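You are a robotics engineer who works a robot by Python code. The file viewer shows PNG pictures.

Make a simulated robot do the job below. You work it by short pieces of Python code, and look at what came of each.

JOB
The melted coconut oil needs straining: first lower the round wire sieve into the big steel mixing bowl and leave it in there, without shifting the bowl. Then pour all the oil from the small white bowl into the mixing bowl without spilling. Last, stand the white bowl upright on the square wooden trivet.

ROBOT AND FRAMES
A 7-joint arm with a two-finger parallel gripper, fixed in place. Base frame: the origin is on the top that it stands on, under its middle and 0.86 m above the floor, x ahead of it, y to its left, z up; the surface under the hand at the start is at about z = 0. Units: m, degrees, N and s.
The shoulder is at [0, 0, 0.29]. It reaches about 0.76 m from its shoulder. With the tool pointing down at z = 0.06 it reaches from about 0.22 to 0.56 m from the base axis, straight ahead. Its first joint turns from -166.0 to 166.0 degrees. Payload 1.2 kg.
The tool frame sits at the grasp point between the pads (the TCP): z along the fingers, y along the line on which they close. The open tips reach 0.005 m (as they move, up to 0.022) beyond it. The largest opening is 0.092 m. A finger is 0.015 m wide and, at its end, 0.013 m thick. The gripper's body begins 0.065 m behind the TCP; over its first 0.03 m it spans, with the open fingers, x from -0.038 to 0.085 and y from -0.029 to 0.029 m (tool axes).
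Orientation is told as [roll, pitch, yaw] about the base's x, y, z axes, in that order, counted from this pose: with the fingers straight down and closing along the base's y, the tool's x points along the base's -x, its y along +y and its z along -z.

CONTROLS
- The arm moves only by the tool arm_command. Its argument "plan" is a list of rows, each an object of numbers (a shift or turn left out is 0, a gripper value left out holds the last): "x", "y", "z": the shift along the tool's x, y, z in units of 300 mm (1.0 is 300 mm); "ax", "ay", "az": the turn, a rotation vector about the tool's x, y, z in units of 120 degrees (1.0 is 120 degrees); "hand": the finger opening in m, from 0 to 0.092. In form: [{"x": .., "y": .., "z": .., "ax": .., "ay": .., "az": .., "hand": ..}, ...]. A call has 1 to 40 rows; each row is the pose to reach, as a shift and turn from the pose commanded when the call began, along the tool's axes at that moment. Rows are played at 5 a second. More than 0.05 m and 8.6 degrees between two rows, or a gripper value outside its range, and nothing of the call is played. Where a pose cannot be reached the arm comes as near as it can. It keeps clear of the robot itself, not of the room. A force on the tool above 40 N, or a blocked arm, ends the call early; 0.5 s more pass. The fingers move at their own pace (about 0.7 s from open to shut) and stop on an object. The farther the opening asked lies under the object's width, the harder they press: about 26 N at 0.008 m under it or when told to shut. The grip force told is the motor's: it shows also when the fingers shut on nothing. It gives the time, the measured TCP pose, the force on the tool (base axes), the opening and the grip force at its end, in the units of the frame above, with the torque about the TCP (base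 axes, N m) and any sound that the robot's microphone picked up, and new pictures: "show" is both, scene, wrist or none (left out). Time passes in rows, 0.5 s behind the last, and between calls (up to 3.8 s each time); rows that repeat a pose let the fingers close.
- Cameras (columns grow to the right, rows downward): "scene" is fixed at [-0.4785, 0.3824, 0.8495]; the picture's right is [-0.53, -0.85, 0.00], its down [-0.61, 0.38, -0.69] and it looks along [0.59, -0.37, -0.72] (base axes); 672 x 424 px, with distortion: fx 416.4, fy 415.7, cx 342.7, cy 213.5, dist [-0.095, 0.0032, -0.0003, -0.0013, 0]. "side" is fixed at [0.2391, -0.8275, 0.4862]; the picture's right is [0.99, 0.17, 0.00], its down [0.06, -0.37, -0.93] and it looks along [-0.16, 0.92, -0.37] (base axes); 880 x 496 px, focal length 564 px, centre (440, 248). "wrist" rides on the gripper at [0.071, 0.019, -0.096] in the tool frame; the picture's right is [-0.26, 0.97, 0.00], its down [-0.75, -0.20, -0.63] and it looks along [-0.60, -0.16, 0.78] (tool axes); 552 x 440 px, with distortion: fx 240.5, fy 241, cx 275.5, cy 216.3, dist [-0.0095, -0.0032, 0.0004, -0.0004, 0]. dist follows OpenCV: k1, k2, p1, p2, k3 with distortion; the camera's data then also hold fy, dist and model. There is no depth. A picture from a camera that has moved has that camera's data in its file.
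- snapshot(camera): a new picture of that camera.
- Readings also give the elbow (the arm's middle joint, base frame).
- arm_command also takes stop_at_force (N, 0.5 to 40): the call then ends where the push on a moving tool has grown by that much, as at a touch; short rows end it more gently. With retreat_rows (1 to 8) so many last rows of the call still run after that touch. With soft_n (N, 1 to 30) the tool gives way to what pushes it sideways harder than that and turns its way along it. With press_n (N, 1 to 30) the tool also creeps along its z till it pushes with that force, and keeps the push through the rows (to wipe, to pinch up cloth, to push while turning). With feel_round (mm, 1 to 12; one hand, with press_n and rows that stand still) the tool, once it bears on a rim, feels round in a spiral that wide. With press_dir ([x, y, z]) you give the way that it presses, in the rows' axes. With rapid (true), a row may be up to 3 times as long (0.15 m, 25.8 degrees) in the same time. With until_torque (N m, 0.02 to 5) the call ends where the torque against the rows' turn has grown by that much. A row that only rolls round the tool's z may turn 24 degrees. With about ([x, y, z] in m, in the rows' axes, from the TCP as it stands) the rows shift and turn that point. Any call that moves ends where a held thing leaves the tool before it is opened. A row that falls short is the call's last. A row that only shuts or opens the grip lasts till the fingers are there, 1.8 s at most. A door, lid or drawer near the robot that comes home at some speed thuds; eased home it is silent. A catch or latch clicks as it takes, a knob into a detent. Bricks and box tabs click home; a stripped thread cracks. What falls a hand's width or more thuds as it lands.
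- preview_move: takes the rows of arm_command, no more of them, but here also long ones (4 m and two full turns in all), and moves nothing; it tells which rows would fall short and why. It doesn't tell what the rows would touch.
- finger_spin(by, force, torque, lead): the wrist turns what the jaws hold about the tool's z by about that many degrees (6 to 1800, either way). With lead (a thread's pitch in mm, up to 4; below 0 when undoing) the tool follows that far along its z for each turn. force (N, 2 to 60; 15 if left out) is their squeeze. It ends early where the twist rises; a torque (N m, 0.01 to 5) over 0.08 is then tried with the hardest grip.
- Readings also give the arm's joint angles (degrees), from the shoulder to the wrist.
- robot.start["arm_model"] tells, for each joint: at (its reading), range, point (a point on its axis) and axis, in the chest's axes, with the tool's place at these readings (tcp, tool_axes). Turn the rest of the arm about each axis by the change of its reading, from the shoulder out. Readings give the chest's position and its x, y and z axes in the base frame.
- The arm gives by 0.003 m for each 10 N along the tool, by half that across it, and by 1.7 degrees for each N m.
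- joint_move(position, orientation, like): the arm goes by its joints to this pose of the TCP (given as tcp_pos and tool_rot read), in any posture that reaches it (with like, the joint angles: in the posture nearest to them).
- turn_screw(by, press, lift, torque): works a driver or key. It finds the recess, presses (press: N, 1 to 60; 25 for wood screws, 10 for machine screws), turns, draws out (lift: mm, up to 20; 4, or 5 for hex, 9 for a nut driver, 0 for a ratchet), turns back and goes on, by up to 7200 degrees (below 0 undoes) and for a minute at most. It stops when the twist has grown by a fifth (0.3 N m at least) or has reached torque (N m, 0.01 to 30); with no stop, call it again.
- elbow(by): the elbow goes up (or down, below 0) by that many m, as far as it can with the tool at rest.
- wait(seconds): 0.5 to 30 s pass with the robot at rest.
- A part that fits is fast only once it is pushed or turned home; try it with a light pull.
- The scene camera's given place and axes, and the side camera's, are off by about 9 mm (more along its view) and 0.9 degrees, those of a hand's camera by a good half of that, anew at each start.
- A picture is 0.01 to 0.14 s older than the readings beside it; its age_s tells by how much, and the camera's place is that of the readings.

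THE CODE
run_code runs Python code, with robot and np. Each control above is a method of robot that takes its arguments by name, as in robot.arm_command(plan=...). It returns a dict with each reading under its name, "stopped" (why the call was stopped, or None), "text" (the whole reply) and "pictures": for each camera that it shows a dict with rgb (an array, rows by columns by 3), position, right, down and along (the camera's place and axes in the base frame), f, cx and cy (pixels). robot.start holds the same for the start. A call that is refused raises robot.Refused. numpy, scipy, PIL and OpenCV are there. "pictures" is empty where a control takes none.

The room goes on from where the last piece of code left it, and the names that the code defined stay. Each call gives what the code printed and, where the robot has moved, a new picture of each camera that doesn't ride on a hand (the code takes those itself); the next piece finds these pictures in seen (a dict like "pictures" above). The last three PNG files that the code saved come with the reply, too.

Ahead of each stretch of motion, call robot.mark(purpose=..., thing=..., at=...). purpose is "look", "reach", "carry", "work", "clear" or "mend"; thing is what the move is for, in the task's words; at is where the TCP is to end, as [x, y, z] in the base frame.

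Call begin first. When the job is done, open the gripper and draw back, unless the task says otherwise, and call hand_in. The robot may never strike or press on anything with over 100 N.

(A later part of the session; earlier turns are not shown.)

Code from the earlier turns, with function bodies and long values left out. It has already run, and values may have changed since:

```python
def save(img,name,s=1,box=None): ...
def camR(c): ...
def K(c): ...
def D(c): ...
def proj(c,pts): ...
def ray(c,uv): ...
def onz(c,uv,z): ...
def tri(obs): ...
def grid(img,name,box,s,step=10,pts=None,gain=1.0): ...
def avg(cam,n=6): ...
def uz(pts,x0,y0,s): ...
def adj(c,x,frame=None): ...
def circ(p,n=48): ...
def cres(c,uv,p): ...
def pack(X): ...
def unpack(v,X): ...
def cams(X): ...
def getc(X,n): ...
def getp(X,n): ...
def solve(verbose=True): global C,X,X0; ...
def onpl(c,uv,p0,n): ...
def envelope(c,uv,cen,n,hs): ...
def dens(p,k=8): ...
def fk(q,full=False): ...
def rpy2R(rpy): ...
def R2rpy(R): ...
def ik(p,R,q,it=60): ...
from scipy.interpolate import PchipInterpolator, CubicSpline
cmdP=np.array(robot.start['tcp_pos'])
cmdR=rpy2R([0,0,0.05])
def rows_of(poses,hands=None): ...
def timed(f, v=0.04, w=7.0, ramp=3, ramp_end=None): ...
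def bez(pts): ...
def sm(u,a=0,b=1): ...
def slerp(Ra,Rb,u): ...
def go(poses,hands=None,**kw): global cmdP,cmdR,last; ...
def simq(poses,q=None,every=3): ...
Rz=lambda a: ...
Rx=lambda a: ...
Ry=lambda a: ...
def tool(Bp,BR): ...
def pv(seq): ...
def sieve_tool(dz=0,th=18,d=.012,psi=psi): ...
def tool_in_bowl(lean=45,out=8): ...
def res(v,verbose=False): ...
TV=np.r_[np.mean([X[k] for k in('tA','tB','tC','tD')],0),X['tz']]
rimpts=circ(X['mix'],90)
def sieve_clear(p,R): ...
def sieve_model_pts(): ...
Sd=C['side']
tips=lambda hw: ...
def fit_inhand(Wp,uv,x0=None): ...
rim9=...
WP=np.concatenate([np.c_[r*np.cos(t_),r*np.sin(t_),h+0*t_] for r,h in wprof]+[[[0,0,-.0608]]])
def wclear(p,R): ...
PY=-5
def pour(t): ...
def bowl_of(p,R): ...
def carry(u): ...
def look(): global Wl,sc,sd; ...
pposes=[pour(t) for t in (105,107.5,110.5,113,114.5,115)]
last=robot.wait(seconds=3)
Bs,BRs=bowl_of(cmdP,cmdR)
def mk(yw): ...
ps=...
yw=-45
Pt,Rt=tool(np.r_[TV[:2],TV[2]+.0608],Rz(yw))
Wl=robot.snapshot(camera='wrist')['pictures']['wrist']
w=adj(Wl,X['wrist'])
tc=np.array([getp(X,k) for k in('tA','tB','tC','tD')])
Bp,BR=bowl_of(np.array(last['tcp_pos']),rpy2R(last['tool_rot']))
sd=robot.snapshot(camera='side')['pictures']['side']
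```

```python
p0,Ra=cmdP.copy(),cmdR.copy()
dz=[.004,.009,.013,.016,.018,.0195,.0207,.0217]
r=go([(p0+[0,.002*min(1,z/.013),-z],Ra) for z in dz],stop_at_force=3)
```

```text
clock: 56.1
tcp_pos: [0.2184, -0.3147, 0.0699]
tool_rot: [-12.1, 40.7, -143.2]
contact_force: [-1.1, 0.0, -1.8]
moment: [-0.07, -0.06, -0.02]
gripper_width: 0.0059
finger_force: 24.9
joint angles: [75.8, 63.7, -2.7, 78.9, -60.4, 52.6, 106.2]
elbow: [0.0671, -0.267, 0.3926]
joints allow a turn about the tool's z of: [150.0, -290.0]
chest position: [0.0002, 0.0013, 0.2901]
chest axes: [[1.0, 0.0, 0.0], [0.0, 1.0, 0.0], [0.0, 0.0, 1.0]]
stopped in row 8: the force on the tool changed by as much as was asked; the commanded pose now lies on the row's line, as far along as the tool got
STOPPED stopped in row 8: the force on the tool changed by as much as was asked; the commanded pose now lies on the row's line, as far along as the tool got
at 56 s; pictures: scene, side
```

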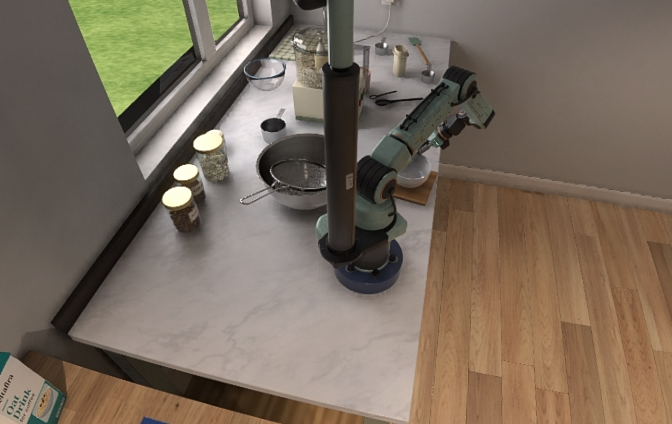

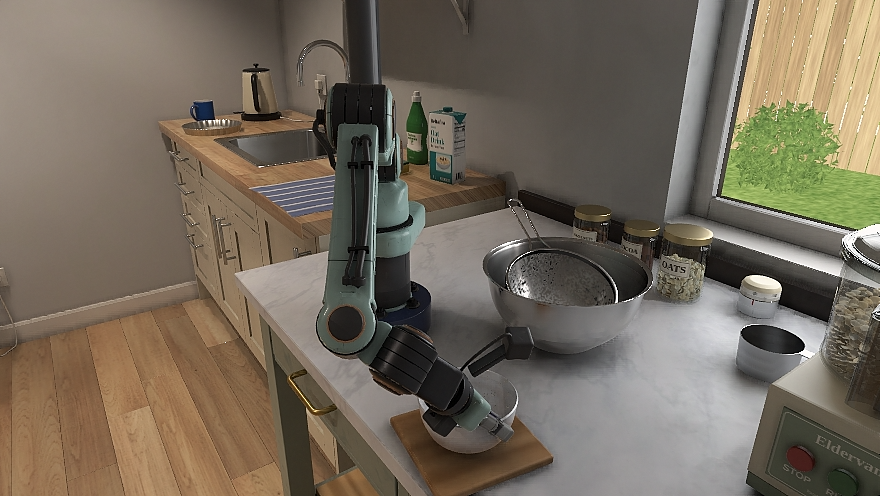

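```python
p0,Ra=cmdP.copy(),cmdR.copy()
p1=p0+[0,0,-.0016]
pend=p1+np.array([0.0,0,.12])-Ra[:,2]*.05
robot.mark(purpose='clear',thing='small white bowl',at=[float(v) for v in pend])
r=go([(p1,Ra)]*3,[None,None,.032])
if r['gripper_width']>.028 and not r['stopped']:
    b7=bez([p1,p1+[0,0,.025]-Ra[:,2]*.025,pend])
    poses,_=timed(lambda u:(b7(u),Ra),v=.028,ramp=3,ramp_end=3)
    t=pv(poses);print(t)
    if t.startswith('every'):
        r=go(poses,[.092 if p[2]-p1[2]>.08 else None for p,_ in poses])
Wl=robot.snapshot(camera='wrist')['pictures']['wrist'];w=adj(Wl,X['wrist'])
save(Wl['rgb'],'a.png',2)
sd=robot.snapshot(camera='side')['pictures']['side'];sc=robot.snapshot(camera='scene')['pictures']['scene']
grid(sd['rgb'],'b.png',(360,180,700,496),3,step=1000,pts=proj(Sd,np.r_[circ([*TV[:2],TV[2]+.0608,.06]),rimpts]))
save(sc['rgb'],'c.png',5,(225,110,460,230))
```

```text
clock: 57.2
tcp_pos: [0.2181, -0.315, 0.0692]
tool_rot: [-12.3, 40.6, -143.3]
contact_force: [0.1, -0.2, -0.1]
mean force: [0.48, -0.19, 0.35]
moment: [0.01, 0.04, 0.0]
gripper_width: 0.0319
finger_force: 0.0
joint angles: [75.8, 64.0, -2.6, 78.7, -60.4, 52.7, 106.2]
elbow: [0.0669, -0.2654, 0.3881]
joints allow a turn about the tool's z of: [150.0, -290.0]
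chest position: [0.0002, 0.0013, 0.2901]
chest axes: [[1.0, 0.0, 0.0], [0.0, 1.0, 0.0], [0.0, 0.0, 1.0]]
every row is in reach
clock: 59.6
tcp_pos: [0.1972, -0.3422, 0.2254]
tool_rot: [-12.3, 40.8, -143.2]
contact_force: [0.9, -0.4, -0.1]
moment: [-0.01, -0.02, -0.02]
gripper_width: 0.0919
finger_force: 0.0
joint angles: [96.3, 56.1, 32.4, 68.3, -67.3, 82.5, 133.8]
elbow: [-0.0145, -0.2574, 0.43]
joints allow a turn about the tool's z of: [160.0, -320.0]
chest position: [0.0002, 0.0013, 0.2901]
chest axes: [[1.0, 0.0, 0.0], [0.0, 1.0, 0.0], [0.0, 0.0, 1.0]]
at 60 s; pictures: scene, side, a.png, b.png, c.png
```

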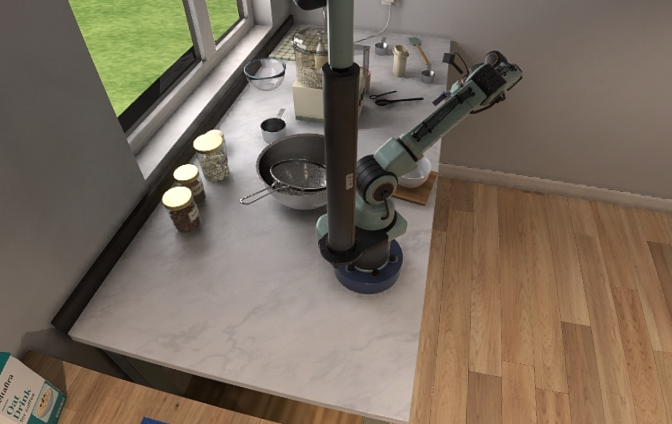

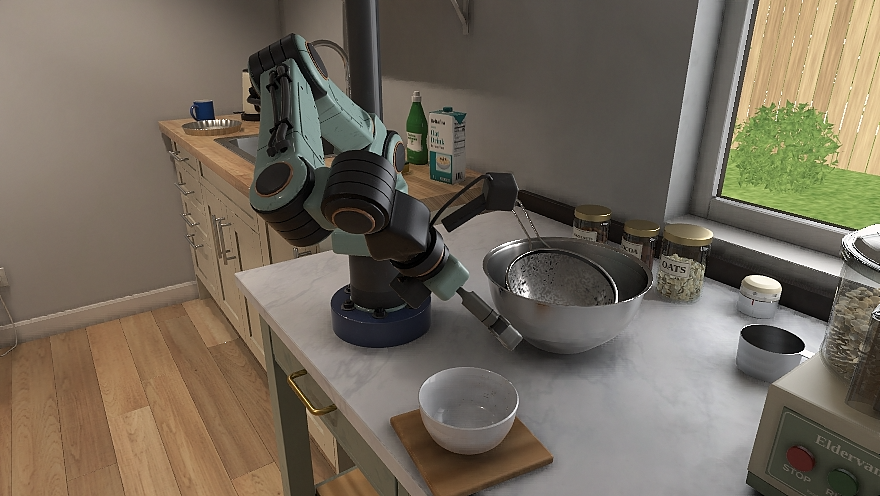

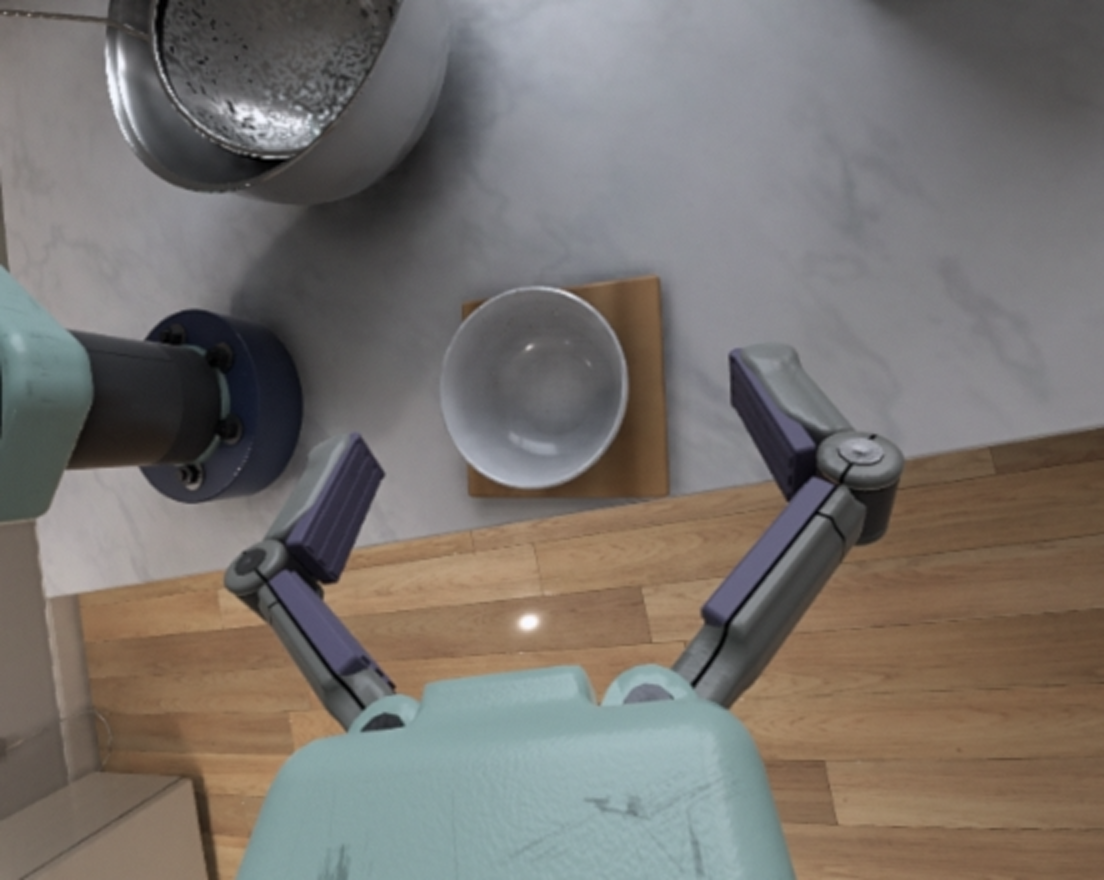

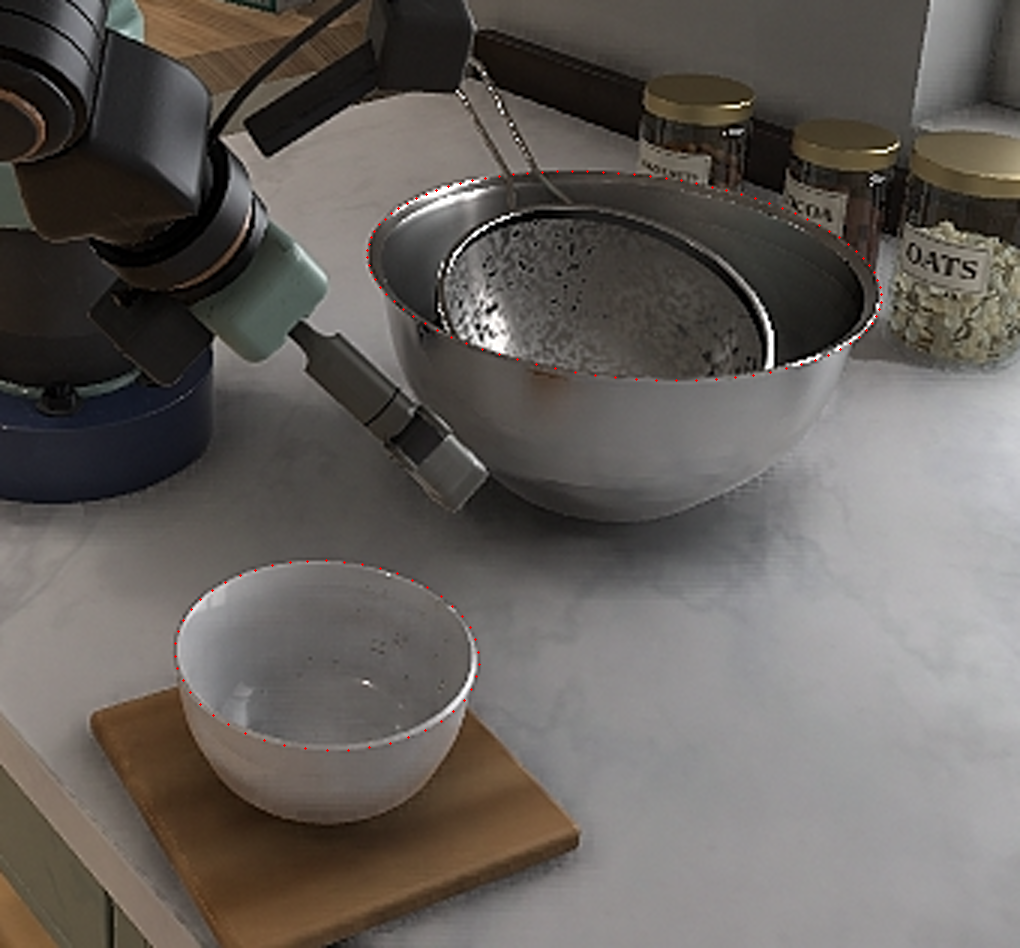

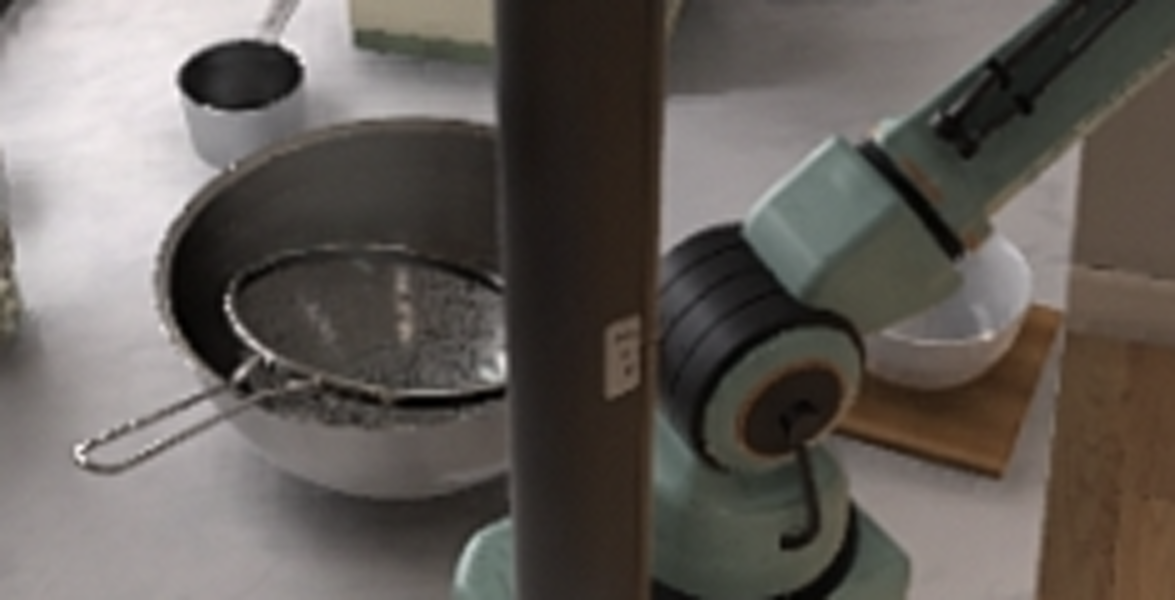

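Request:
hand_in()

```text
Handed in.
```

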